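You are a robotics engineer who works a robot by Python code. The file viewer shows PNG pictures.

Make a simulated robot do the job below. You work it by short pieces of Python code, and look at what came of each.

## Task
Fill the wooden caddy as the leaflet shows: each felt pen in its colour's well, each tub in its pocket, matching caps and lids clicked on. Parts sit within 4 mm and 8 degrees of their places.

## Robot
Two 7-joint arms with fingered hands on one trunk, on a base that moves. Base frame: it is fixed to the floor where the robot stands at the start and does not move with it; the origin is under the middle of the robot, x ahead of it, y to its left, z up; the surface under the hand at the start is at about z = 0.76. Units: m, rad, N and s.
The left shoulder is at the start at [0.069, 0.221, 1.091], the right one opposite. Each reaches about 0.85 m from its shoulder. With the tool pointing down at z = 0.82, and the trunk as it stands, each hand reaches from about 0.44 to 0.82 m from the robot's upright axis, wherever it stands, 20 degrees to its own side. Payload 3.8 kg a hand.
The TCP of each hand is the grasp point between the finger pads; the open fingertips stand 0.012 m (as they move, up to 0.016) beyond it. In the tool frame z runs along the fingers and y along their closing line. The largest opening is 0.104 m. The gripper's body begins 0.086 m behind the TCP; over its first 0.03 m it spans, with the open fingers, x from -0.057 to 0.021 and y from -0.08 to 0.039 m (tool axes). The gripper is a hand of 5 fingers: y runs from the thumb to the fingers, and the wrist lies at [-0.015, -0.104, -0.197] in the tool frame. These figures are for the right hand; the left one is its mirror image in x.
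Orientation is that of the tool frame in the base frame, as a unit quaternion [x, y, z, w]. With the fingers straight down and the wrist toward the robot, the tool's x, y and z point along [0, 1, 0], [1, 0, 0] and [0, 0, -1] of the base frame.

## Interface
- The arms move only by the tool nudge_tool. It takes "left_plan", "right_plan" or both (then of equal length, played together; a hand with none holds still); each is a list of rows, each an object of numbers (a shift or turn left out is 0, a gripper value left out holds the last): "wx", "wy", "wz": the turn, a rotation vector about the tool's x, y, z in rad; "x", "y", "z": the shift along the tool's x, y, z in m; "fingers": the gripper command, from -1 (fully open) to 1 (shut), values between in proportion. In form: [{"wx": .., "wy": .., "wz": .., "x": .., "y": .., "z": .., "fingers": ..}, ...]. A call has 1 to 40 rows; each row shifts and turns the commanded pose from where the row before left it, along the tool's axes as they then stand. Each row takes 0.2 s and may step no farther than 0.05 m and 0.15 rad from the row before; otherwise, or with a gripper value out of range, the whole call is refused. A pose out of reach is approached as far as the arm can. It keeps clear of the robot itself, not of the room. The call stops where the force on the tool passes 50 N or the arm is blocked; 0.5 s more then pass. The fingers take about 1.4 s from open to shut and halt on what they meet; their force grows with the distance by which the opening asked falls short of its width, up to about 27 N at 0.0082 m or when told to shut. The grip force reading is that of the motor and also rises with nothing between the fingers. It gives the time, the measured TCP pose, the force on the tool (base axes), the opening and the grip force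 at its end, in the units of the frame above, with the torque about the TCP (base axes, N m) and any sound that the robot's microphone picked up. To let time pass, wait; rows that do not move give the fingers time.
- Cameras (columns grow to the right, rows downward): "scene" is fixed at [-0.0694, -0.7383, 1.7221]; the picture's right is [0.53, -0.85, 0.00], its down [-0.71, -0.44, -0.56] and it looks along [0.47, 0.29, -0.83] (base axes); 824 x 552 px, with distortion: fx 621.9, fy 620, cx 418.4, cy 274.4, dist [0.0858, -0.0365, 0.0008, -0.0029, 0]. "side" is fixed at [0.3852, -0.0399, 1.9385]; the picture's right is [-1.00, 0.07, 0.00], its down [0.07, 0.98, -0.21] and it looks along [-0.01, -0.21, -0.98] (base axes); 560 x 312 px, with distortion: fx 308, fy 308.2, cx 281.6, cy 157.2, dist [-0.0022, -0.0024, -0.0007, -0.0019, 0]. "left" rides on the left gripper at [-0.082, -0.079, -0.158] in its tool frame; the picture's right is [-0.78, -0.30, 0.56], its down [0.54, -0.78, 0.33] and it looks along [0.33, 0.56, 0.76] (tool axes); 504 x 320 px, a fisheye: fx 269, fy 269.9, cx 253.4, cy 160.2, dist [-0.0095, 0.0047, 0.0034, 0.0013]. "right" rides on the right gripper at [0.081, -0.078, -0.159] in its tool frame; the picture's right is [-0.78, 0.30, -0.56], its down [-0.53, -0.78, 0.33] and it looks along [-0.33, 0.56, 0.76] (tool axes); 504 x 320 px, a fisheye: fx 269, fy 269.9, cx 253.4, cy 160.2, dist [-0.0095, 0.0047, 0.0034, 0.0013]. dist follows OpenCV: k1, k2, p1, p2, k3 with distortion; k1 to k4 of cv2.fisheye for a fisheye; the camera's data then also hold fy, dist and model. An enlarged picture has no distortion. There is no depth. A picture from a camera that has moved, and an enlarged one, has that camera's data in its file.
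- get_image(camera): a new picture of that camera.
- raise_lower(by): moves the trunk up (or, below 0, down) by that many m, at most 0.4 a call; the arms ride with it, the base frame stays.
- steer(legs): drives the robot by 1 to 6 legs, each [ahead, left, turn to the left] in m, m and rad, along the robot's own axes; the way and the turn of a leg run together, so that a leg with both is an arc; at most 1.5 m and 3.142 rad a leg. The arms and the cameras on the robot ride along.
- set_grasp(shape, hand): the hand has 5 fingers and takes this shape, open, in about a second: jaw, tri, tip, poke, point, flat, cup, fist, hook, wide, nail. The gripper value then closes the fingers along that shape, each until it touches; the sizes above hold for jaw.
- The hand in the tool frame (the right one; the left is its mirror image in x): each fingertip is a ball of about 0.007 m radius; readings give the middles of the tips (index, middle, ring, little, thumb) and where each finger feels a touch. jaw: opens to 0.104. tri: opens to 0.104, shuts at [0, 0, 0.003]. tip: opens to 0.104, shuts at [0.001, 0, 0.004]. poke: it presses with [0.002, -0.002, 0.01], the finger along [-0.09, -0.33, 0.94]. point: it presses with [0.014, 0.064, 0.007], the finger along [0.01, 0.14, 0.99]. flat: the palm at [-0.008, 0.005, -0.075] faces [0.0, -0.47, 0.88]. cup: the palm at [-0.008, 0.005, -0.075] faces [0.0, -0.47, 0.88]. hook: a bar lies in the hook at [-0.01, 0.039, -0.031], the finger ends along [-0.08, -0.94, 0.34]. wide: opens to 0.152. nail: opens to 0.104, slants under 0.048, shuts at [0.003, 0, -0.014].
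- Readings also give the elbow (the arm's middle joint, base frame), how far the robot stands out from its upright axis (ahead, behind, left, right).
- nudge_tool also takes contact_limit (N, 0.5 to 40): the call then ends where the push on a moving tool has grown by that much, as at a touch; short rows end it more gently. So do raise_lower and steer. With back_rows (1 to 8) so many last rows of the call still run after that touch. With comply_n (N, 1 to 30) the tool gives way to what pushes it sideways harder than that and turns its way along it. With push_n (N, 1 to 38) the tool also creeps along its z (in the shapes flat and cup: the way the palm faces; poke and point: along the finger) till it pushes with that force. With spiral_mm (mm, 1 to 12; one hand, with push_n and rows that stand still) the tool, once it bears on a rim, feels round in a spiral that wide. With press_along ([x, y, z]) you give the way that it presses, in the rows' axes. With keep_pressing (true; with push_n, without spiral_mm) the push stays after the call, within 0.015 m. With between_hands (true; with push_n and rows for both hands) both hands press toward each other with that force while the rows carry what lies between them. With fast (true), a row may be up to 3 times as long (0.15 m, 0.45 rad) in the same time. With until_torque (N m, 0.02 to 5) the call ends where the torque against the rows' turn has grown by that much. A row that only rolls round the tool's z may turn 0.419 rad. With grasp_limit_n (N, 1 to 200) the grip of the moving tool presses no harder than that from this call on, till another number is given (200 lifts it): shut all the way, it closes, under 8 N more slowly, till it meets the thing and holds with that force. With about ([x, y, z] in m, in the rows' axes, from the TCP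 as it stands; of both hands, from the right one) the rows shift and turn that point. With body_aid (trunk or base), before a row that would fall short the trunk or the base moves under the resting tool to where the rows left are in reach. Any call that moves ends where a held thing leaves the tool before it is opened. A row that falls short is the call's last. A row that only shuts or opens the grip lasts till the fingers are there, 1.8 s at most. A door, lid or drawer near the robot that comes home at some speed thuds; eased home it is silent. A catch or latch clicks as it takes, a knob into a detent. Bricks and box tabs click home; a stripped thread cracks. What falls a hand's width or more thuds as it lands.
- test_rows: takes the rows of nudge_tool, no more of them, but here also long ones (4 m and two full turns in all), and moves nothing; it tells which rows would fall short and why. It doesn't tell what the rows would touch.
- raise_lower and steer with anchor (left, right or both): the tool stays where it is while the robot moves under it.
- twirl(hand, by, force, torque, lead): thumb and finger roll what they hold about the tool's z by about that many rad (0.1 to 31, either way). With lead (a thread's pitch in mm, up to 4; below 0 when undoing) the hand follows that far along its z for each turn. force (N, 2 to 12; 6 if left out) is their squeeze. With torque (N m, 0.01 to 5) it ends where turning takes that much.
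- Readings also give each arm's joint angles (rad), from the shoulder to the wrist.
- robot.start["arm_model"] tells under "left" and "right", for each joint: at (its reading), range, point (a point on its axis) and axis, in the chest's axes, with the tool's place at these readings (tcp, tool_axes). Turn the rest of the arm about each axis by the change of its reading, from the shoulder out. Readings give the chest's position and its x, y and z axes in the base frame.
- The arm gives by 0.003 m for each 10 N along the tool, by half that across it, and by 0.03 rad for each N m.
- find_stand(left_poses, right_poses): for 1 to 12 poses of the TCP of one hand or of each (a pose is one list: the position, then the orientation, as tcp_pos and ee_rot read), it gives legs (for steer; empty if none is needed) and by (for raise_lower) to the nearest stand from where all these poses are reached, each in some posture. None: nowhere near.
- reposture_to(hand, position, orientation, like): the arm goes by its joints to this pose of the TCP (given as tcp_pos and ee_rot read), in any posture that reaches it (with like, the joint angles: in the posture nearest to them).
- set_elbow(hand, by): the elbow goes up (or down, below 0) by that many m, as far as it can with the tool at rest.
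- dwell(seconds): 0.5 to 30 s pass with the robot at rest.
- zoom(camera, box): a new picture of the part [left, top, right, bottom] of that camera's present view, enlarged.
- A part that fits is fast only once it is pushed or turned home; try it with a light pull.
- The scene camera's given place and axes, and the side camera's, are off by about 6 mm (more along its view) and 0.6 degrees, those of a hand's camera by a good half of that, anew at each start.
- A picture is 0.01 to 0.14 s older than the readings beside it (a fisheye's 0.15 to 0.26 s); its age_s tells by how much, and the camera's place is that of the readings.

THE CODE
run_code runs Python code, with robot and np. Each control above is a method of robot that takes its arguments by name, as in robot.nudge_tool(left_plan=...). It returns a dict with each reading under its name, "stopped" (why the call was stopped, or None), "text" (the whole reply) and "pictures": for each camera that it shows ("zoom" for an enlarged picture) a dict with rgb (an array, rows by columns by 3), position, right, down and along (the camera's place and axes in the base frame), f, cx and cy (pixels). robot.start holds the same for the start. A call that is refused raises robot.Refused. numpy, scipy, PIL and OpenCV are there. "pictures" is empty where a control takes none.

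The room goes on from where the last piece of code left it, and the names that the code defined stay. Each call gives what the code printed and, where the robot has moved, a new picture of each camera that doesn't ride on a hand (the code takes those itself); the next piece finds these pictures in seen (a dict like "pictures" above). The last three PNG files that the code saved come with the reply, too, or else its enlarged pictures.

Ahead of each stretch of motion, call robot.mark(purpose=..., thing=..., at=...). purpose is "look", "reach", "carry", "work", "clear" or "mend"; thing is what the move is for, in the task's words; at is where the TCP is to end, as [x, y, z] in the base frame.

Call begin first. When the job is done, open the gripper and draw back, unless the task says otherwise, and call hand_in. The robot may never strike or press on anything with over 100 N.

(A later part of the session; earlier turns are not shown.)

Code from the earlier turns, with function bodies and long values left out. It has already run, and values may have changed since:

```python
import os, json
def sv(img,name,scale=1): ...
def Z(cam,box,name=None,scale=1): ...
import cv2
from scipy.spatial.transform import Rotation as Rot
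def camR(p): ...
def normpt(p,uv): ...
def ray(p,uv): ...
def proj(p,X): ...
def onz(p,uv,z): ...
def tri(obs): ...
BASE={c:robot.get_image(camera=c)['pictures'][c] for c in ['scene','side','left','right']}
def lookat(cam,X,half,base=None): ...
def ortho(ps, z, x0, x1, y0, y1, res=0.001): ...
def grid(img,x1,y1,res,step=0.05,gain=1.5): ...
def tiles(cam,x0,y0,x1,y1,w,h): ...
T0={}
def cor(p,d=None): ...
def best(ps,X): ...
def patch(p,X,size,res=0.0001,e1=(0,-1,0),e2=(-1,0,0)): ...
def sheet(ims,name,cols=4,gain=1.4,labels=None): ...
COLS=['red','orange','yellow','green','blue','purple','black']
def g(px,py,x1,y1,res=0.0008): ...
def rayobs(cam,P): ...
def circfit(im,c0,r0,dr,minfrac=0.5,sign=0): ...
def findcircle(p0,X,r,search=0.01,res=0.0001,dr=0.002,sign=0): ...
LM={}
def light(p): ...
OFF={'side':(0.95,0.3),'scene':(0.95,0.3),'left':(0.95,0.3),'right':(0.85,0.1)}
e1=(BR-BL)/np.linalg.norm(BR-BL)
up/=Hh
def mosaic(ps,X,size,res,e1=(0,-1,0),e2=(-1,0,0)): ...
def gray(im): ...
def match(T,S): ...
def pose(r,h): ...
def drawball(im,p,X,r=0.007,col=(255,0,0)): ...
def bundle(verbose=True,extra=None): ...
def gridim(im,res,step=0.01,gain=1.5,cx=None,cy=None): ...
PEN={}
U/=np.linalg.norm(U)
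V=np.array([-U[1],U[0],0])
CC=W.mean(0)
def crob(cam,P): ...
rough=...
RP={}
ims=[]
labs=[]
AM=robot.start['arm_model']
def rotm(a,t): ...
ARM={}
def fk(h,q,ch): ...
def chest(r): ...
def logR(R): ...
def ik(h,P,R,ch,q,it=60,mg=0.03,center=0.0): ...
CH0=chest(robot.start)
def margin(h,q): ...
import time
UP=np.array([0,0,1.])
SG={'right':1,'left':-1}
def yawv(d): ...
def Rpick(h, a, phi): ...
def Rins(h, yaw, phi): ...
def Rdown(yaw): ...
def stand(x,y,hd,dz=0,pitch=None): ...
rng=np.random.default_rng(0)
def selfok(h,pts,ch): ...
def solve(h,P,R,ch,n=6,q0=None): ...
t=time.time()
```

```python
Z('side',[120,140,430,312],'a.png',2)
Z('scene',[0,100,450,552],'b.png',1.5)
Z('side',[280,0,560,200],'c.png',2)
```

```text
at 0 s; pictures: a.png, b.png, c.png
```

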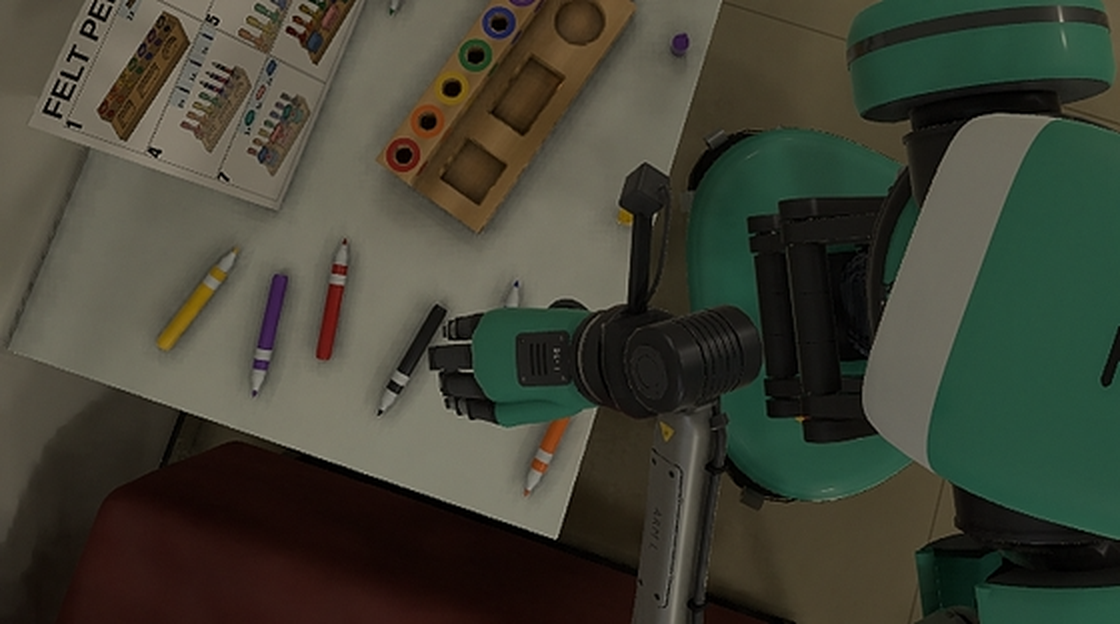

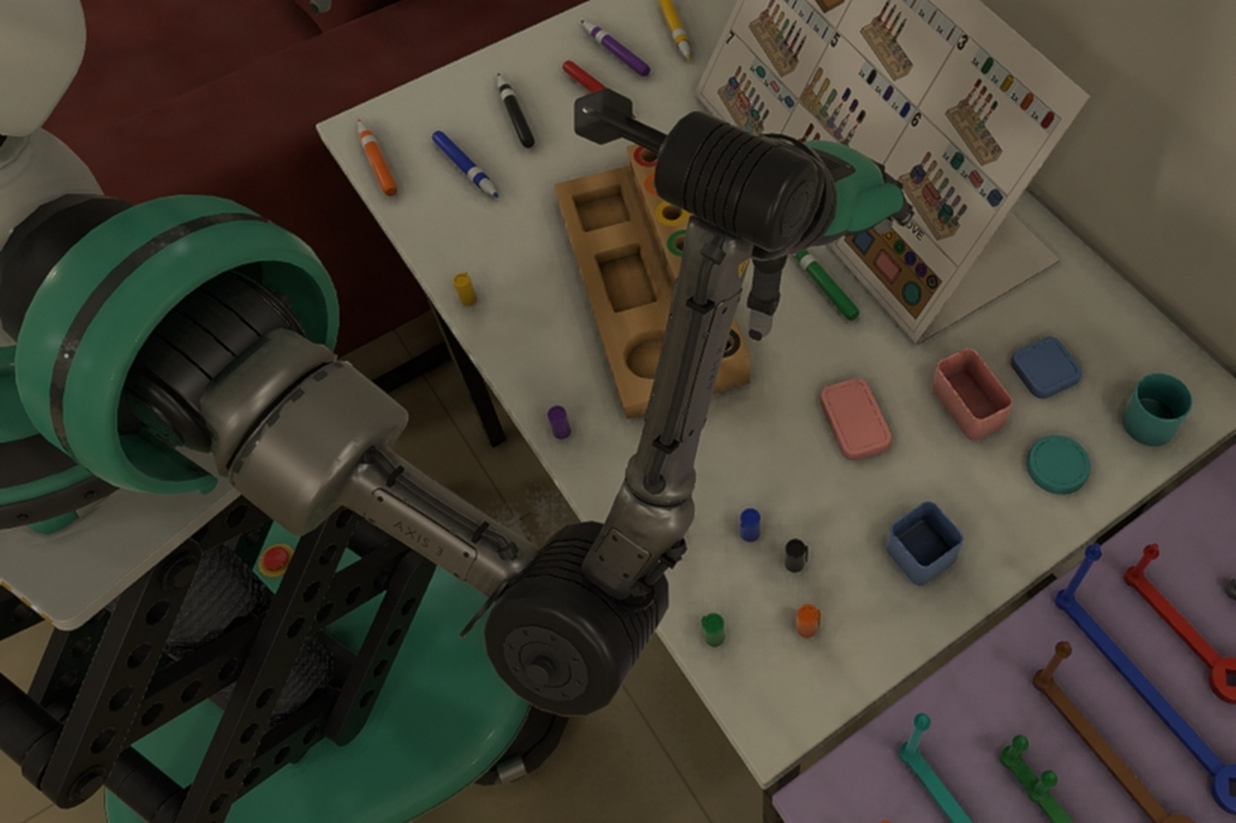

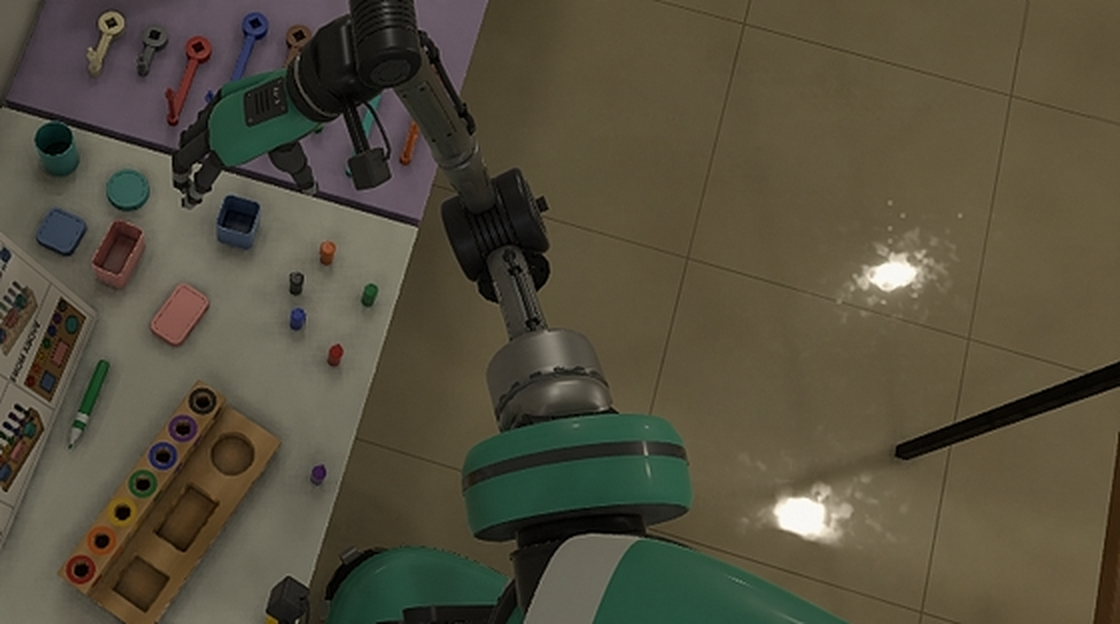

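```python
robot.mark(purpose='reach',thing='green felt pen',at=[0.557,-0.40,0.771])
r=robot.set_grasp(shape='tip',hand='right'); print(r['text'])
```

```text
time_s: 0.9
left_tcp_pos: [0.4299, -0.0159, 1.08]
left_ee_rot: [0.707, 0.707, 0.0, -0.001]
left_wrist_force: [-1.0, 0.4, 0.9]
left_torque: [0.0, -0.01, 0.01]
left_width: 0.1037
left_gripper_force: 0.1
left_shape: jaw
left_fingertips: [[-0.006, 0.0579, 0.003], [0.011, 0.0585, 0.0036], [0.0283, 0.0602, -0.0001], [0.0428, 0.0567, -0.0188], [-0.0002, -0.0594, 0.0028]]
left_joint angles: [1.876, 0.342, -1.084, 1.997, 1.18, -2.011, 1.438]
left_elbow: [0.3495, 0.2932, 1.1326]
right_tcp_pos: [0.3391, -0.5114, 1.0967]
right_ee_rot: [0.707, 0.707, 0.0, 0.0]
right_wrist_force: [-0.2, 0.5, 0.8]
right_torque: [-0.02, -0.02, 0.0]
right_width: 0.1032
right_gripper_force: 0.1
right_shape: tip
right_fingertips: [[0.0008, 0.0571, 0.0033], [-0.009, -0.0033, -0.0421], [-0.0245, -0.0079, -0.0494], [-0.036, -0.01, -0.055], [-0.0004, -0.0596, 0.0013]]
right_joint angles: [0.154, 1.189, 1.107, 1.929, 1.408, -2.011, 0.014]
right_elbow: [0.078, -0.5001, 1.007]
trunk travel left (down, up): [-0.175, 0.281]
robot x, y, heading: [-0.0014, -0.0023, 0.003]
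stands out: [0.507, 0.316, 0.358, 0.574]
chest position: [0.0298, -0.0005, 1.0996]
chest axes: [[0.9785, 0.0, -0.2061], [0.0, 1.0, 0.0001], [0.2061, -0.0001, 0.9785]]
at 1 s; pictures: scene, side
```

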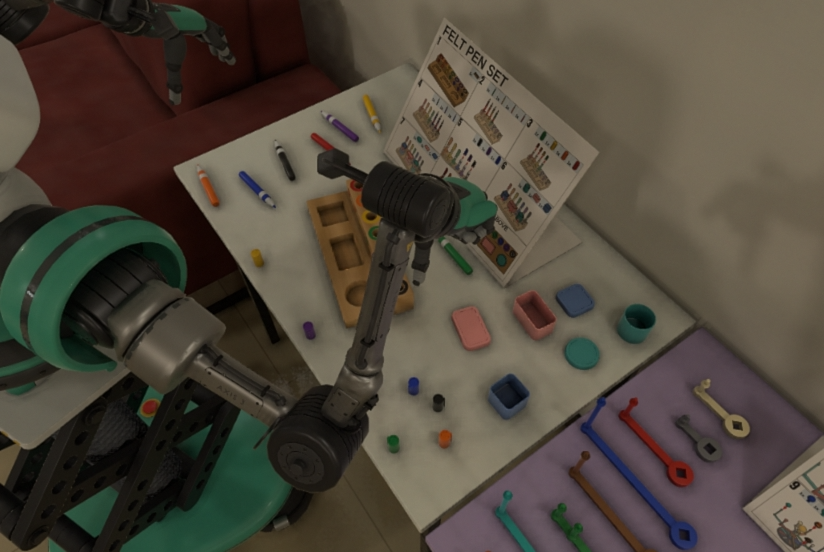

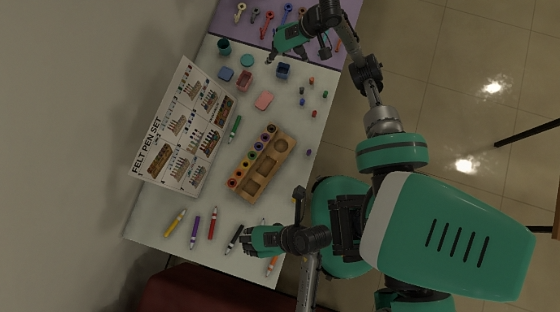

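```python
P0,R0=pose(r,'right')
X=P0+R0@np.array([0,-0.03,-0.09])
ps=[lookat('scene',X,110),lookat('side',X,50),lookat('right',P0+R0@np.array([-0.01,0,-0.02]),120)]
def drawaxes(p,P0,R0,sc=1.5):
    q=cor(p); im=cv2.resize(np.clip(p['rgb']*1.5,0,255).astype(np.uint8),None,fx=sc,fy=sc,interpolation=cv2.INTER_CUBIC)
    for pt in r['right_fingertips']+[[0,0,0],[-0.015,-0.104,-0.197],[0.081,-0.078,-0.159]][:3 if p['cam']!='right' else 1]:
        uv=proj(q,P0+R0@np.array(pt))*sc; cv2.circle(im,(int(uv[0]),int(uv[1])),3,(255,0,0),-1)
    return im
for p,n in zip(ps,'abc'): sv(drawaxes(p,P0,R0,2),n+'.png')
```

```text
at 1 s; pictures: a.png, b.png, c.png
```

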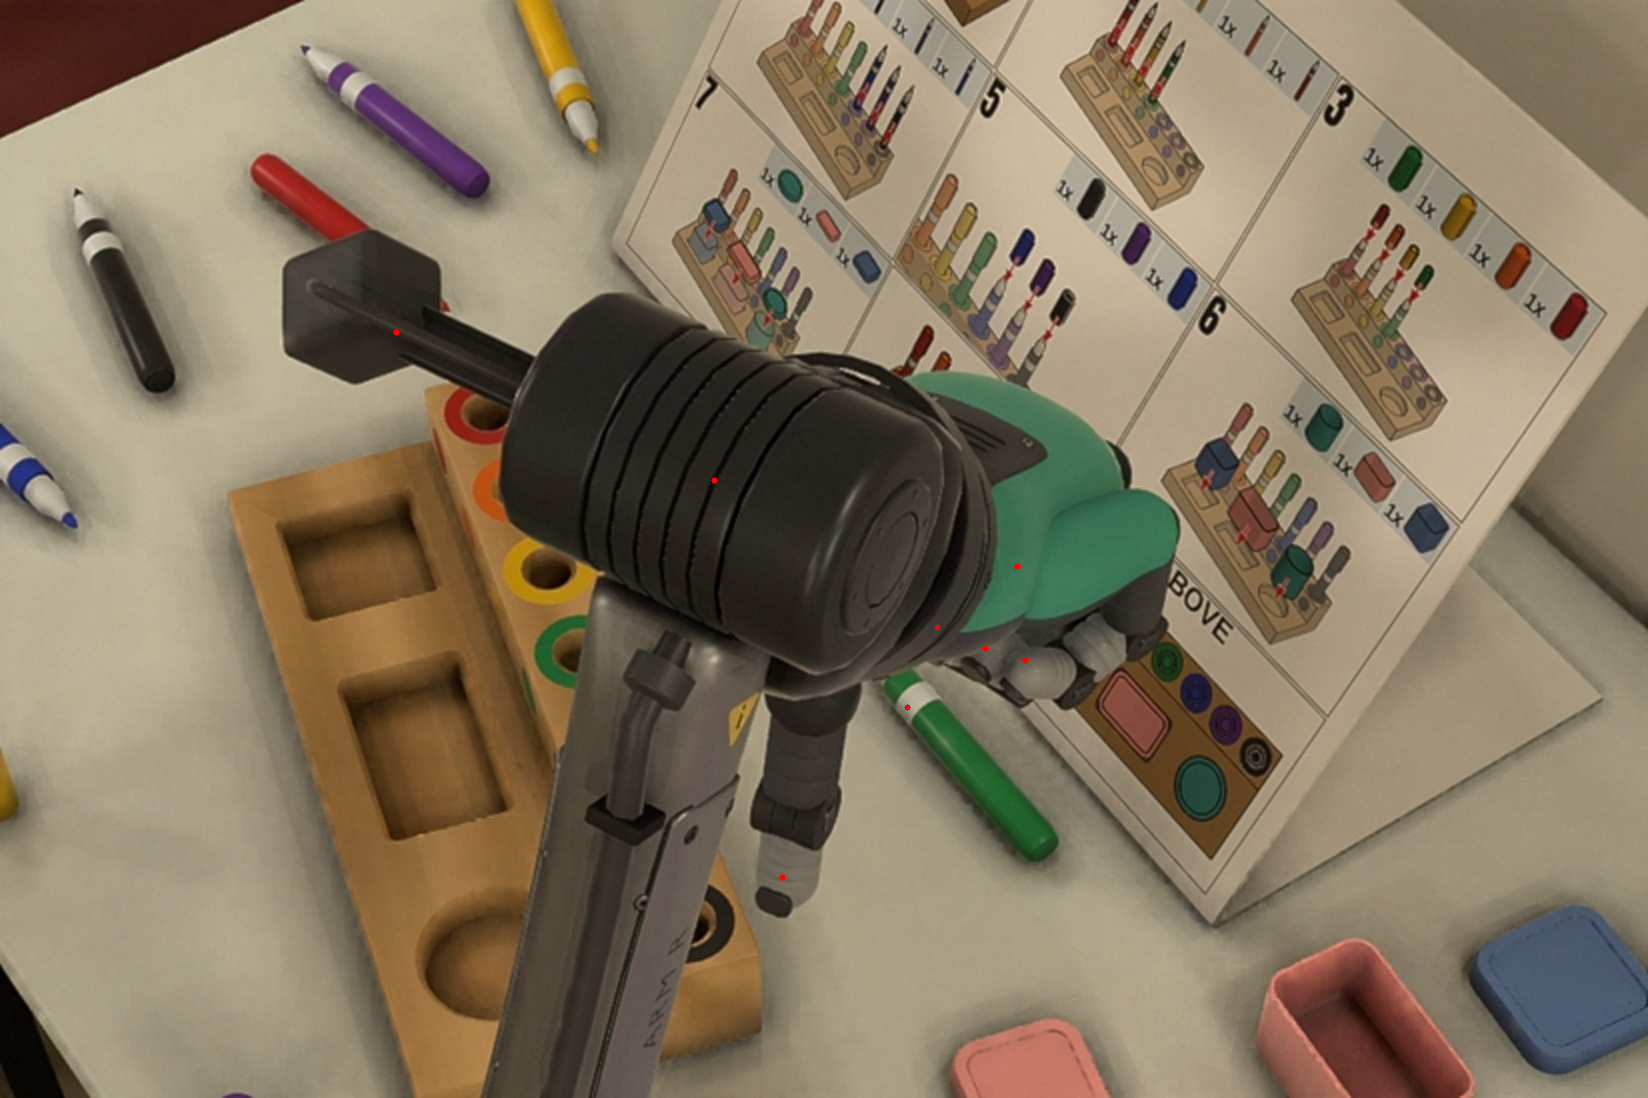

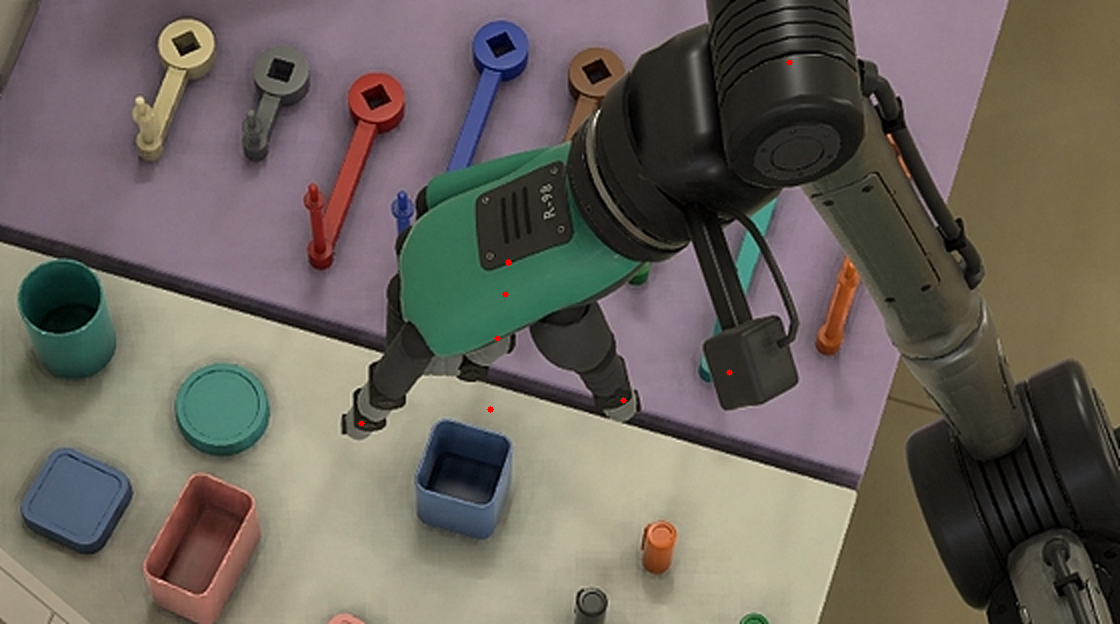

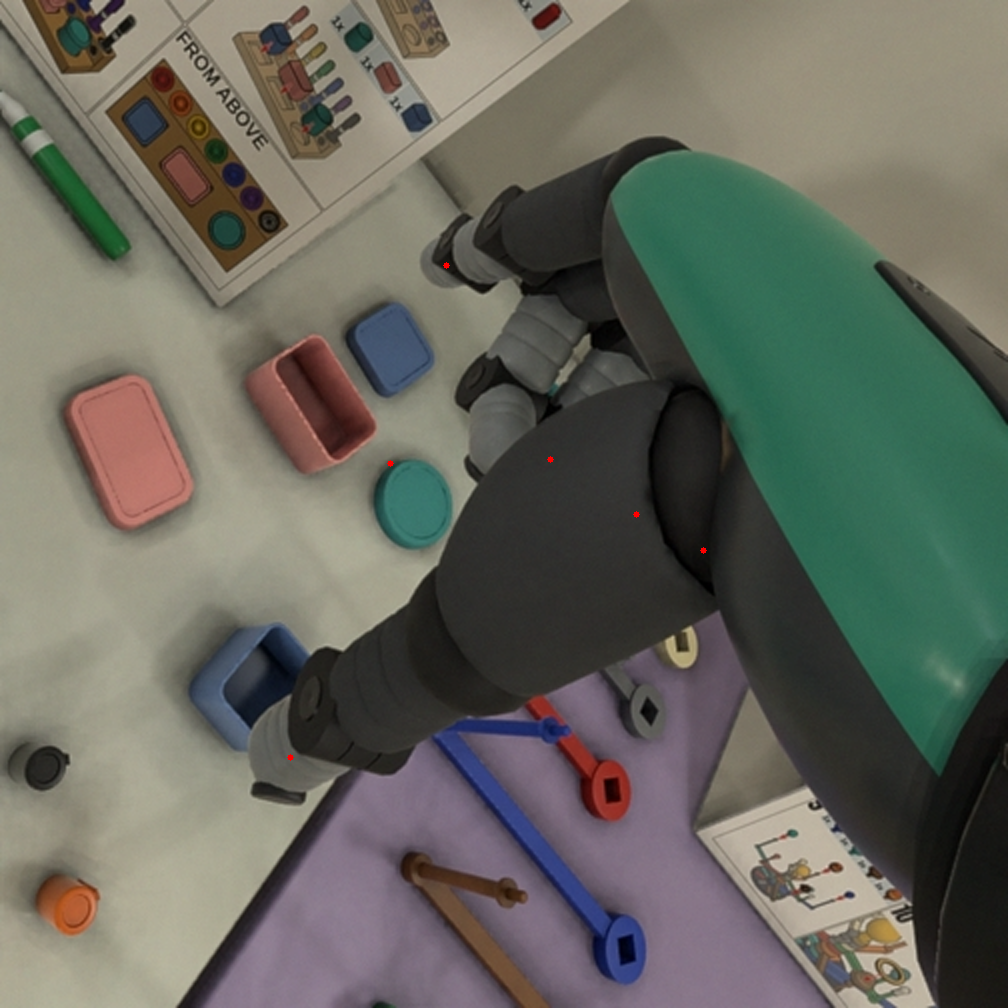

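```python
ID=(np.zeros(3),np.eye(3))
for h in ARM:
    p,R_,pts,axs=fk(h,np.zeros(7),ID); print(h,p,'\n',R_,'\n',np.c_[pts,axs])
print(r.keys())
try:
    import numba; print('numba')
except Exception as e: print(e)
print(os.cpu_count())
t=robot.test_rows(right_plan=[dict(x=0.1,y=0.1,z=0.2,wy=0.3)]); print(t)
```

```text
left [ 0.0045  0.2063 -0.8402] 
 [[-0.      0.7988 -0.6016]
 [ 1.      0.      0.    ]
 [ 0.     -0.6016 -0.7988]] 
 [[ 0.0397  0.1522  0.0002  0.     -1.      0.0001]
 [ 0.0397  0.2212  0.0002  1.      0.      0.0002]
 [ 0.0397  0.2213 -0.0874 -0.0002  0.0001  1.    ]
 [ 0.0693  0.2213 -0.2918  0.0001 -1.      0.0001]
 [ 0.0398  0.2213 -0.3968 -0.0002  0.0001  1.    ]
 [ 0.0398  0.2212 -0.6198  0.     -1.      0.    ]
 [ 0.0398  0.2213 -0.6747 -0.0003  0.      1.    ]]
right [ 0.0048 -0.2061 -0.8401] 
 [[ 0.0001  0.7989 -0.6015]
 [ 1.     -0.0002 -0.0001]
 [-0.0002 -0.6015 -0.7989]] 
 [[ 0.0397 -0.1519  0.0002  0.     -1.      0.0001]
 [ 0.0397 -0.221   0.0002 -1.      0.     -0.0002]
 [ 0.0397 -0.2211 -0.0874  0.0002 -0.0001 -1.    ]
 [ 0.0693 -0.2211 -0.2918 -0.     -1.      0.0002]
 [ 0.0397 -0.2211 -0.3967  0.0004 -0.0002 -1.    ]
 [ 0.0399 -0.2212 -0.6197 -0.0001 -1.      0.0002]
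 [ 0.04   -0.2212 -0.6747  0.0004 -0.0002 -1.    ]]
dict_keys(['stopped', 'text', 'time_s', 'left_tcp_pos', 'left_ee_rot', 'left_wrist_force', 'left_torque', 'left_width', 'left_gripper_force', 'left_shape', 'left_fingertips', 'left_joint angles', 'left_elbow', 'right_tcp_pos', 'right_ee_rot', 'right_wrist_force', 'right_torque', 'right_width', 'right_gripper_force', 'right_shape', 'right_fingertips', 'right_joint angles', 'right_elbow', 'trunk travel left (down, up)', 'robot x, y, heading', 'stands out', 'chest position', 'chest axes', 'pictures'])
No module named 'numba'
2
{'stopped': None, 'text': 'every row is in reach\nright fingertips at the last pose, as now bent (base frame): [[0.498, -0.411, 0.894], [0.436, -0.433, 0.935], [0.432, -0.45, 0.937], [0.43, -0.463, 0.94], [0.381, -0.411, 0.895]]', 'every row is in reach': '', 'right fingertips at the last pose, as now bent (base frame)': [[0.498, -0.411, 0.894], [0.436, -0.433, 0.935], [0.432, -0.45, 0.937], [0.43, -0.463, 0.94], [0.381, -0.411, 0.895]], 'pictures': {}}
at 1 s; pictures: scene, side
```

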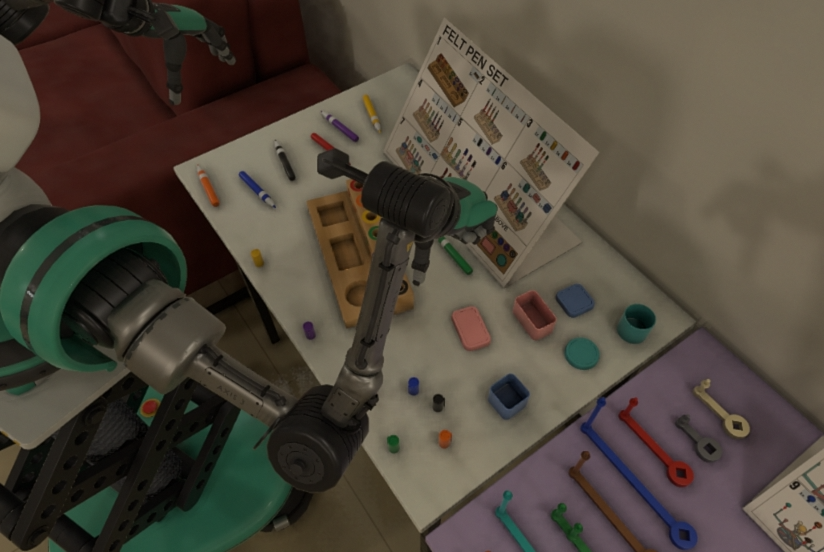

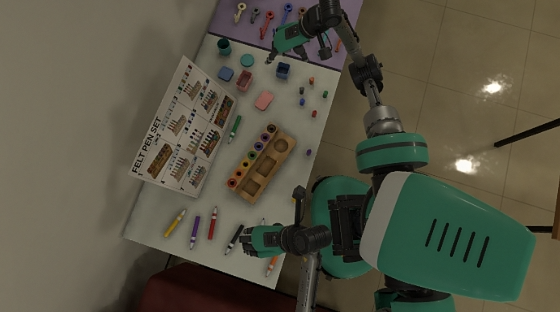

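```python
S0=np.array([0.0397,0.2212,0.0]); E0=np.array([0.0296,0,-0.292]); F0=np.array([-0.0295,0,-0.328])
RT0=Rot.from_matrix(np.array([[0,0.7988,-0.6016],[1,0,0],[0,-0.6016,-0.7988]])).as_matrix(); WT=np.array([0.015,-0.1044,-0.1972])
LO=ARM['left']['lo'];HI=ARM['left']['hi']; MY=np.diag([1,-1,1.]); MX=np.diag([-1,1,1.])
PSI=np.linspace(-np.pi,np.pi,72,endpoint=False)
def aik(h,P,R,ch,psi=PSI):
    "all postures: returns q (n,7), elbow (n,3), wrist, margin (n), psi index, branch"
    p=(P-ch[0])@ch[1]; Rr=ch[1].T@R
    if h=='right': p=MY@p; Rr=MY@Rr@MX
    Wp=p+Rr@WT; d=Wp-S0; D=np.linalg.norm(d); le=np.linalg.norm(E0); lf=np.linalg.norm(F0)
    c=(D*D-le*le-lf*lf)/(2*le*lf)
    if abs(c)>=1: return None
    q4=np.arccos(c)+np.arctan2(0.0296,0.292)+np.arctan2(0.0295,0.328)
    R4=rotm(np.array([0,-1.,0]),q4); w=E0+R4@F0; w/=np.linalg.norm(w); n=d/D
    A=np.array([w,[0,1,0],np.cross(w,[0,1,0])]).T
    y0=np.cross([0,0,1.],n); y0/=np.linalg.norm(y0); z0=np.cross(n,y0)
    ys=np.cos(psi)[:,None]*y0+np.sin(psi)[:,None]*z0
    B=np.stack([np.broadcast_to(n,ys.shape),ys,np.cross(n,ys)],-1); Rs=B@A.T
    q2=np.arcsin(np.clip(-Rs[:,1,2],-1,1)); q1=-np.arctan2(Rs[:,0,2],Rs[:,2,2]); q3=np.arctan2(Rs[:,1,0],Rs[:,1,1])
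    Rw=np.transpose(Rs@R4,(0,2,1))@(Rr@RT0.T)
    b=np.arccos(np.clip(Rw[:,2,2],-1,1)); a=np.arctan2(Rw[:,1,2],Rw[:,0,2]); cc=np.arctan2(Rw[:,2,1],-Rw[:,2,0])
    wr=lambda x:(x+np.pi)%(2*np.pi)-np.pi
    Q=np.concatenate([np.c_[q1,q2,q3,np.full(len(psi),q4),a,-b,cc],np.c_[q1,q2,q3,np.full(len(psi),q4),wr(a+np.pi),b,wr(cc+np.pi)]])
    El=S0+Rs@E0; El=np.r_[El,El]
    # body: keep elbow and forearm off the chest
    body=np.ones(len(Q))*9
    for t in (0,0.5,1):
        X=El*(1-t)+Wp*t; body=np.minimum(body,np.hypot((X[:,0]-0.0)/0.21,X[:,1]/0.25))
    if h=='right': El=El@MY; Wp=MY@Wp
    m=np.minimum(Q-LO,HI-Q); m[:,3]=np.minimum(m[:,3],q4-0.35)
    m=m.min(1); m[body<1]=-1
    return Q,El@ch[1].T+ch[0],ch[1]@Wp+ch[0],m
for h in ARM:
    P_,R_=pose(r,h); Q,El,Wp,m=aik(h,P_,R_,chest(r),np.linspace(-np.pi,np.pi,720)); k=np.abs(Q-np.array(r[h+'_joint angles'])).sum(1).argmin(); print(Q[k],r[h+'_joint angles'],El[k],k)
def handsph(h,w=0.02,shape='tip'):
    y=w/2+0.007; s=[]
    def chain(pts,rs,n=3):
        for i in range(len(pts)-1):
            for t in np.linspace(0,1,n,endpoint=False): s.append([*(np.array(pts[i])*(1-t)+np.array(pts[i+1])*t),rs[i]*(1-t)+rs[i+1]*t])
        s.append([*pts[-1],rs[-1]])
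    fr=w/0.104
    def finger(x,xm,dz=0): chain([(x,y,0.004+dz),(x+0.002,y+0.009-0.008*fr,-0.012+dz),((x+xm)/2,0.034+0.02*fr,-0.030+dz),(xm,0.028,-0.066+dz*0.5)],[0.007,0.008,0.009,0.011])
    finger(0.001 if shape=='tip' else 0.006,0.012)
    chain([(0,-y,0.003),(0.001,-y-0.008+0.006*fr,-0.016),(0.003,-0.032-0.018*fr,-0.045),(0.004,-0.038,-0.085)],[0.007,0.009,0.012,0.018])
    if shape=='tip': chain([(-0.009,-0.003,-0.042),(-0.009,0.005,-0.024),(-0.010,0.028,-0.026),(-0.009,0.03,-0.066)],[0.007,0.009,0.009,0.011],2)
    else: finger(-0.011,-0.009)
    if shape=='jaw': finger(-0.028,-0.029,-0.004); finger(-0.043,-0.047,-0.018)
    else:
        chain([(-0.0245,-0.008,-0.049),(-0.026,0.002,-0.031),(-0.029,0.024,-0.032),(-0.029,0.026,-0.068)],[0.007,0.009,0.009,0.011],2)
        chain([(-0.036,-0.01,-0.055),(-0.04,-0.002,-0.04),(-0.044,0.015,-0.04),(-0.047,0.018,-0.075)],[0.007,0.008,0.009,0.011],2)
    for x in (-0.038,-0.017,0.003):
        chain([(x,0.015,-0.08),(x*0.8-0.003,-0.035,-0.115)],[0.02,0.026],3)
    chain([(-0.015,-0.05,-0.125),(-0.015,-0.104,-0.197)],[0.042,0.05],3)
    s.append([-0.015,-0.104,-0.197,0.062])
    chain([(0.02,-0.075,-0.158),(0.075,-0.085,-0.165)],[0.015,0.015],3); s.append([0.087,-0.088,-0.172,0.03])
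    s=np.array(s)
    if h=='left': s[:,0]*=-1
    return s
ZT=0.760; ZW=0.8143; ZD=0.7825
def sdbox(X,c,ax,hs):
    l=np.abs((X-c)@ax)-hs; return np.linalg.norm(np.maximum(l,0),axis=1)+np.minimum(l.max(1),0)
def sdseg(X,a,b,r):
    t=np.clip((X-a)@(b-a)/((b-a)@(b-a)),0,1); return np.linalg.norm(X-a-t[:,None]*(b-a),axis=1)-r
BL=np.array([0.7008,-0.153,0.76]);BR=np.array([0.5356,-0.538,0.76]); LN=np.cross(e1,up)
Lp=np.array([LM[k] for k in LM if k.startswith('leaf')]); LC=(BL+BR)/2+up*0.1485; LC=LC+LN*((Lp-LC)@LN).mean(); print(LC,LN,((Lp-LC)@LN).std())
def box(c,yaw,hs): a=yawv(yaw); return ('b',np.array(c,float),np.array([a,np.cross(UP,a),UP]).T,np.array(hs,float))
ENV={}
UY=np.degrees(np.arctan2(U[1],U[0]))
def cad(u,v,z): p=CC+U*u+V*v; return np.array([p[0],p[1],z])
ENV['deck']=box(cad(0,-0.042,0.771),UY,[0.147,0.063,0.0115]); ENV['bar']=box(cad(0,0,0.787),UY,[0.147,0.021,0.0273])
ENV['leaf']=('b',LC-LN*0.002*np.sign(LN[2]),np.array([e1,up,LN]).T,np.array([0.21,0.1485,0.003]))
ENV['wall']=box([0.92+0.1*0.926,-0.2-0.1*0.376,1.2],-22,[0.1,2,1.2])
for cn in COLS: ENV['pen_'+cn]=('s',PEN[cn]['nib'].copy(),PEN[cn]['nib']-PEN[cn]['a']*0.115,0.0075)
LM['cap_green']=onz(cor(best(T0['right'],g(805,845,0.85,0.1))),proj(best(T0['right'],g(805,845,0.85,0.1)),g(805,845,0.85,0.1)),0.7927); print(LM['cap_green'])
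for cn in COLS: ENV['cap_'+cn]=('s',LM['cap_'+cn]-UP*0.008,LM['cap_'+cn]-UP*0.03,0.011)
ENV['tub_blue']=box([0.340,-0.644,0.78],-22,[0.025,0.025,0.02]); ENV['tub_pink']=box([0.499,-0.611,0.779],-29,[0.023,0.038,0.019]); ENV['tub_teal']=box([0.576,-0.767,0.784],0,[0.024,0.024,0.024])
ENV['lid_blue']=box([0.575,-0.656,0.766],-31,[0.027,0.027,0.006]); ENV['lid_pink']=box([0.425,-0.527,0.766],-38,[0.025,0.04,0.006]); ENV['lid_teal']=box([0.484,-0.71,0.766],0,[0.026,0.026,0.006])
def standing(cn,capped=False): w=LM['well_'+cn]; return ('s',np.array([w[0],w[1],0.8]),np.array([w[0],w[1],0.897 if capped else 0.888]),0.011 if capped else 0.009)
def clear(X,rad,env,skip=(),table=True,who=False):
    best_=(9,None)
    if table: best_=((X[:,2]-rad).min()-ZT,'table')
    for k,e in env.items():
        if k in skip: continue
        d=((sdbox(X,*e[1:]) if e[0]=='b' else sdseg(X,*e[1:]))-rad).min()
        if d<best_[0]: best_=(d,k)
    return best_ if who else best_[0]
def handclear(h,P,R,env,w=0.03,skip=(),shape='tip',tiptable=False,who=False):
    s=handsph(h,w,shape); X=P+s[:,:3]@R.T
    a=clear(X,s[:,3],env,skip,table=False,who=True)
    m=np.ones(len(s),bool) if tiptable else s[:,2]<-0.015
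    b=((X[m,2]-s[m,3]).min()-ZT,'table')
    a=min(a,b); return a if who else a[0]
def armok(h,P,R,ch,env,zmin=0.88):
    o=aik(h,P,R,ch)
    if o is None: return None
    Q,El,Wp,m=o; m=m.copy(); m[El[:,2]<zmin]=-1
    return Q,El,Wp,m
def feas(h,P,R,ch):
    o=armok(h,P,R,ch,None)
    return -1 if o is None else o[3].max()
t=time.time()
for cn in COLS:
    a=PEN[cn]['a']; P=PEN[cn]['nib']-a*0.045
    for h in ['left','right']:
        print(cn,h,[(phi,round(float(feas(h,P,Rpick(h,a,phi),CH0)),2)) for phi in (0,20,40)],[(180-phi,round(float(feas(h,P,Rpick(h,-a,-phi),CH0)),2)) for phi in (0,20)])
print(time.time()-t)
```

```text
[ 1.8803  0.3435 -1.0858  1.9948  1.1837 -2.0094  1.437 ] [1.876, 0.342, -1.084, 1.997, 1.18, -2.011, 1.438] [0.3495 0.2944 1.134 ] 539
[ 0.1616  1.1843  1.1022  1.934   1.4066 -2.0142  0.0161] [0.154, 1.189, 1.107, 1.929, 1.408, -2.011, 0.014] [ 0.0781 -0.5021  1.0052] 398
[ 0.6847 -0.3738  0.8898] [-0.7901  0.3368  0.5122] 0.002001980324081742
[ 0.1777 -0.5304  0.7927]
red left [(0, 0.53), (20, 0.32), (40, 0.05)] [(180, -1.0), (160, -1.0)]
red right [(0, -1.0), (20, -1.0), (40, -1.0)] [(180, 0.81), (160, 0.97)]
orange left [(0, 0.38), (20, 0.38), (40, 0.32)] [(180, 0.24), (160, 0.37)]
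orange right [(0, 0.3), (20, 0.11), (40, -0.19)] [(180, 0.43), (160, -1.0)]
yellow left [(0, -1.0), (20, -1.0), (40, -1.0)] [(180, -1.0), (160, -1.0)]
yellow right [(0, -1.0), (20, -1.0), (40, -1.0)] [(180, -1.0), (160, 0.24)]
green left [(0, -1.0), (20, -1.0), (40, -1.0)] [(180, -1.0), (160, -1.0)]
green right [(0, 0.72), (20, 0.71), (40, 0.48)] [(180, -1.0), (160, -1.0)]
blue left [(0, 0.5), (20, 0.55), (40, 0.35)] [(180, 0.3), (160, 0.09)]
blue right [(0, 0.52), (20, 0.7), (40, 0.83)] [(180, 0.54), (160, 0.37)]
purple left [(0, -1.0), (20, -1.0), (40, -1.0)] [(180, 0.4), (160, 0.38)]
purple right [(0, 0.37), (20, -1.0), (40, -1.0)] [(180, -1.0), (160, -1.0)]
black left [(0, -1.0), (20, -1.0), (40, -1.0)] [(180, 0.88), (160, 1.02)]
black right [(0, 0.49), (20, 0.24), (40, -1.0)] [(180, -1.0), (160, -1.0)]
0.031108856201171875
at 1 s; pictures: none, as the robot has not moved
```

```python
PINCH=np.array([0.0005,0,0.0035])
def Rpick(h,a,phi):
    f=np.radians(phi); s=np.sign(np.cos(f)); z=-UP*abs(np.cos(f))-a*np.sin(f); x=SG[h]*(a*np.cos(f)-s*UP*np.sin(f)); return np.array([x,np.cross(z,x),z]).T
def Rins(h,pyaw,phi):
    f=np.radians(phi); s=np.sign(np.cos(f)); d=yawv(pyaw); z=d*abs(np.cos(f))-UP*np.sin(f); x=SG[h]*(UP*np.cos(f)+s*d*np.sin(f)); return np.array([x,np.cross(z,x),z]).T
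def tcp_for(h,X,R): return X-R@(PINCH*np.array([SG[h],1,1]))
order=['green','yellow','orange','red','blue','purple','black']
OPT={}
env=dict(ENV)
for cn in order:
    a=PEN[cn]['a']; X=PEN[cn]['nib']-a*0.042; X[2]=ZT+0.008; OPT[cn]=[]
    for h in ['left','right']:
        for phi in (0,15,30,45,158,170):
            R_=Rpick(h,a,phi); P=tcp_for(h,X,R_); c,wh=handclear(h,P,R_,env,0.03,skip=('pen_'+cn,),who=True)
            if c<0.004: print(cn,h,phi,'pick blocked',wh,round(c,3)); continue
            ins=[]
            for py in range(-150,91,10):
                R2=Rins(h,py,phi); Xi=LM['well_'+cn].copy(); Xi[2]=0.853
                c2=min(handclear(h,tcp_for(h,Xi+UP*dz,R2),R2,env,0.024,skip=('pen_'+cn,),tiptable=True) for dz in (0,0.03,0.06))
                if c2>0.004: ins.append((py,tcp_for(h,Xi,R2),R2,c2))
            OPT[cn].append((h,phi,P,R_,ins))
    env['pen_'+cn]=standing(cn,cn in order[:4] and False)
    if cn=='red':
        for k in order[:4]: env['pen_'+k]=standing(k,True); env.pop('cap_'+k)
def evalstand(ch,cns=order,verbose=False):
    out={}
    for cn in cns:
        res=[]
        for h,phi,P,R_,ins in OPT[cn]:
            m1=min(feas(h,P,R_,ch),feas(h,P+UP*0.06,R_,ch))
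            if m1<0.05: continue
            mm=[(min(feas(h,P2,R2,ch),feas(h,P2+UP*0.06,R2,ch)),py,c2) for py,P2,R2,c2 in ins]
            if not mm: continue
            m2=max(mm)
            if m2[0]>0.05: res.append((round(min(m1,m2[0]),2),h,phi,round(m1,2),[x[1] for x in mm if x[0]>0.25]))
        res.sort(reverse=True); out[cn]=res
        if verbose:
            print(cn)
            for x in res: print('   ',float(x[0]),x[1],x[2],float(x[3]),x[4])
    return out
for st in [(0,0,0),(0,0,-22),(0.03,-0.02,-15)]:
    print('=====',st); evalstand(stand(*st),verbose=True)
```

```text
green left 0 pick blocked leaf -0.02
green left 15 pick blocked leaf -0.022
green left 30 pick blocked leaf -0.031
green left 45 pick blocked leaf -0.047
green left 158 pick blocked leaf 0.002
green left 170 pick blocked leaf 0.003
green right 0 pick blocked leaf 0.003
green right 15 pick blocked leaf 0.001
green right 30 pick blocked leaf -0.002
green right 45 pick blocked bar -0.013
green right 158 pick blocked leaf -0.032
green right 170 pick blocked leaf -0.024
yellow left 45 pick blocked bar -0.006
yellow left 158 pick blocked leaf -0.063
yellow left 170 pick blocked leaf -0.046
yellow right 0 pick blocked leaf -0.025
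yellow right 15 pick blocked leaf -0.033
yellow right 30 pick blocked leaf -0.063
yellow right 45 pick blocked leaf -0.059
red left 30 pick blocked pen_orange -0.019
red left 45 pick blocked pen_orange -0.018
red left 158 pick blocked leaf -0.0
red right 30 pick blocked leaf -0.003
red right 45 pick blocked leaf -0.03
blue right 30 pick blocked pen_orange -0.001
blue right 45 pick blocked pen_red -0.029
===== (0, 0, 0)
green
yellow
    0.21 right 158 0.37 []
orange
    0.32 left 158 0.32 [-70, -60, -50, -40]
    0.32 left 15 0.33 [-70, -60, -50]
    0.31 left 30 0.31 [-130, -120, -110, -100, -90, -80, -70, -60, -50]
    0.24 right 170 0.24 []
    0.23 left 45 0.23 [-140, -130, -120, -110, -100, -90, -80, -70, -60, -50]
    0.23 left 0 0.34 []
    0.15 left 170 0.23 []
    0.05 right 15 0.15 []
red
    0.53 left 0 0.53 [-110, -80, -70, -60]
    0.41 right 170 0.89 [-60]
    0.37 right 158 0.87 [-70, -60, -50]
    0.37 left 15 0.37 [-130, -120, -110, -100, -90, -80, -70, -60, -50, -40]
blue
    0.63 right 15 0.63 [90]
    0.36 right 170 0.36 [10, 20, 30, 40]
    0.26 right 158 0.26 [10, 20, 30, 40, 50, 60]
    0.19 left 170 0.19 [-30, -20]
purple
    0.34 left 170 0.42 [-40, -30]
    0.31 left 158 0.38 [-40, -30]
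black
    0.35 right 0 0.49 [50]
    0.3 right 15 0.3 [60, 70, 80, 90]
    0.23 left 170 0.88 []
    0.2 left 158 0.97 []
===== (0, 0, -22)
green
yellow
    0.65 left 30 0.65 [-150, -140, -130, -120, -110, -100, -90, -80, -70, -60, -50, -40]
    0.31 left 15 0.57 [-70, -60, -50]
    0.26 left 0 0.4 [-40]
orange
    0.32 left 30 0.32 [-150, -140, -130, -120, -110, -100, -90, -80, -70, -60, -50, -40]
    0.31 left 15 0.31 [-70, -60, -50, -40]
    0.31 left 0 0.31 [-40]
    0.28 left 45 0.28 [-150, -140, -130, -120, -110, -100, -90, -80, -70, -60, -50]
    0.06 left 158 0.06 [-100, -90, -80, -70, -60, -50, -40]
red
    0.82 left 0 0.82 [-140, -130, -110, -80, -70, -60]
    0.69 left 15 0.69 [-150, -140, -130, -120, -110, -100, -90, -80, -70, -60, -50, -40]
    0.42 right 158 0.42 [-80, -70, -60, -50, -40]
    0.3 right 170 0.3 [-70, -60]
blue
    0.59 right 158 0.59 [-10, 0, 10, 20, 30, 40, 50, 60]
    0.53 right 170 0.53 [-10, 0, 10, 20, 30, 40]
    0.34 left 170 0.34 [-30, -20, -10, 0]
    0.29 left 158 0.29 [-30, -20, -10, 0, 10, 20]
    0.1 right 15 0.1 [90]
    0.08 left 15 0.18 []
    0.06 left 30 0.29 []
purple
    0.62 left 158 1.01 [-40, -30, -20, -10, 0, 10]
    0.61 left 170 1.05 [-40, -30, -20, -10]
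black
    0.6 left 158 0.6 [-40, -30, -20, -10]
    0.51 left 170 0.51 [-40, -30, -20]
===== (0.03, -0.02, -15)
green
yellow
    0.71 left 30 0.71 [-150, -140, -130, -120, -110, -100, -90, -80, -70, -60, -50, -40]
    0.33 left 15 0.64 [-70, -60, -50]
    0.2 left 0 0.49 []
orange
    0.32 left 30 0.32 [-150, -140, -130, -120, -110, -100, -90, -80, -70, -60, -50, -40]
    0.31 left 15 0.34 [-70, -60, -50]
    0.28 left 45 0.28 [-150, -140, -130, -120, -110, -100, -90, -80, -70, -60, -50]
    0.26 left 0 0.31 [-40]
red
    0.78 left 0 0.78 [-140, -130, -110, -80, -70, -60]
    0.67 left 15 0.67 [-150, -140, -130, -120, -110, -100, -90, -80, -70, -60, -50, -40]
    0.44 right 170 0.55 [-70, -60]
    0.43 right 158 0.67 [-80, -70, -60, -50, -40]
blue
    0.52 right 170 0.52 [10, 20, 30, 40]
    0.42 right 158 0.42 [10, 20, 30, 40, 50, 60, 70]
    0.42 right 15 0.42 [90]
    0.38 left 170 0.38 [-30, -20, -10, 0]
    0.29 left 158 0.29 [-30, -20, -10, 0, 10]
purple
    0.6 left 158 1.03 [-40, -30, -20, -10, 0]
    0.58 left 170 1.01 [-40, -30, -20, -10]
black
    0.56 left 158 0.57 [-40, -30, -20, -10]
    0.48 left 170 0.48 [-40, -30, -20]
    0.11 right 0 0.11 [50]
at 1 s; pictures: none, as the robot has not moved
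```

```python
def mkopts(order,choices,dz0=0.85):
    env=dict(ENV); O={}
    for i,cn in enumerate(order):
        a=PEN[cn]['a']; X=PEN[cn]['nib']-a*0.040; X[2]=ZT+0.008; O[cn]=[]
        for h,phi in choices[cn]:
            R_=Rpick(h,a,phi); P=tcp_for(h,X,R_); c,wh=handclear(h,P,R_,env,0.03,skip=('pen_'+cn,),who=True)
            if c<0.003: print(cn,h,phi,'pick tight',wh,round(c,3))
            if c<-0.003: continue
            ins=[]
            for py in range(-150,91,10):
                R2=Rins(h,py,phi); Xi=LM['well_'+cn].copy(); Xi[2]=dz0
                c2=min(handclear(h,tcp_for(h,Xi+UP*dz,R2),R2,env,0.024,skip=('pen_'+cn,),tiptable=True) for dz in (0,0.03,0.06))
                if c2>0.004: ins.append((py,tcp_for(h,Xi,R2),R2,c2))
            O[cn].append((h,phi,P,R_,ins))
        env['pen_'+cn]=standing(cn)
        if i==3:
            for k in order[:4]: env['pen_'+k]=standing(k,True); env.pop('cap_'+k)
    return O
choices={'green':[('right',20),('right',30)],'yellow':[('left',20),('left',30)],'red':[('left',10),('left',20),('left',30),('right',162)],'orange':[('left',162),('right',20)],
 'blue':[('left',20),('left',30),('right',162)],'purple':[('left',162),('right',20)],'black':[('left',162),('right',20)]}
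OPT=mkopts(order,choices)
res=[]
t=time.time()
for hd in (-10,-20,-30,-40):
    for x in (-0.08,-0.04,0,0.04):
        for y in (-0.15,-0.10,-0.05,0,0.04):
            if x*0.926-y*0.376>0.05: continue
            o=evalstand(stand(x,y,hd)); sc=[float(o[c][0][0]) if o[c] else 0 for c in order]; res.append((min(sc),sum(sc),x,y,hd,sc))
res.sort(reverse=True)
for x in res[:12]: print(x)
print(time.time()-t)
evalstand(stand(*res[0][2:5]),verbose=True);
```

```text
green right 20 pick tight leaf 0.0
green right 30 pick tight leaf -0.002
red left 20 pick tight pen_orange -0.001
red left 30 pick tight pen_orange -0.02
(0.35, 3.62, -0.04, -0.15, -10, [0.58, 0.35, 0.47, 0.83, 0.35, 0.51, 0.53])
(0.3, 3.6799999999999997, -0.04, -0.1, -20, [0.62, 0.6, 0.3, 0.77, 0.3, 0.52, 0.57])
(0.25, 3.77, 0, -0.1, -10, [0.59, 0.59, 0.25, 0.8, 0.54, 0.49, 0.51])
(0.23, 3.85, -0.04, -0.05, -20, [0.71, 0.44, 0.23, 0.79, 0.46, 0.6, 0.62])
(0.23, 3.2600000000000002, -0.08, -0.15, -20, [0.34, 0.33, 0.53, 0.85, 0.23, 0.43, 0.55])
(0.19, 3.7800000000000002, 0, -0.05, -10, [0.63, 0.41, 0.19, 0.79, 0.54, 0.63, 0.59])
(0.17, 3.92, -0.04, 0, -20, [0.76, 0.17, 0.19, 0.8, 0.61, 0.74, 0.65])
(0.17, 3.65, 0, -0.1, -20, [0.63, 0.88, 0.17, 0.7, 0.34, 0.44, 0.49])
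(0.17, 3.42, -0.04, -0.05, -30, [0.37, 0.76, 0.17, 0.77, 0.25, 0.54, 0.56])
(0.14, 3.2600000000000002, -0.08, -0.1, -20, [0.45, 0.14, 0.44, 0.87, 0.28, 0.46, 0.62])
(0.14, 2.9699999999999998, 0, -0.1, -30, [0.46, 0.86, 0.14, 0.57, 0.15, 0.37, 0.42])
(0.13, 3.64, -0.04, -0.1, -10, [0.62, 0.13, 0.39, 0.86, 0.51, 0.52, 0.61])
10.008196115493774
green
    0.58 right 20 0.58 [80, 90]
    0.51 right 30 0.51 [0, 10, 20, 60, 70, 80, 90]
yellow
    0.35 left 30 0.35 [-150, -140, -130, -120, -110, -100, -90, -80, -70, -60, -50, -40]
    0.15 left 20 0.15 [-80, -70, -60, -50, -40]
orange
    0.47 left 162 0.47 [-90, -80, -70, -60, -50, -40]
red
    0.83 left 10 0.89 [-130, -120, -110, -100, -90, -80, -70, -60, -50, -40]
    0.79 left 20 0.79 [-140, -130, -120, -110, -100, -90, -80, -70, -60, -50, -40]
    0.15 right 162 0.15 [-60, -50, -40]
blue
    0.35 right 162 0.35 [10, 20, 30, 40, 50, 60, 70, 80]
    0.23 left 30 0.24 []
    0.16 left 20 0.22 []
purple
    0.51 left 162 0.51 [-40, -30, -20, -10, 0, 10, 20, 30]
black
    0.53 left 162 0.97 [-40, -30, -20, -10, 0, 10, 20]
at 1 s; pictures: none, as the robot has not moved
```

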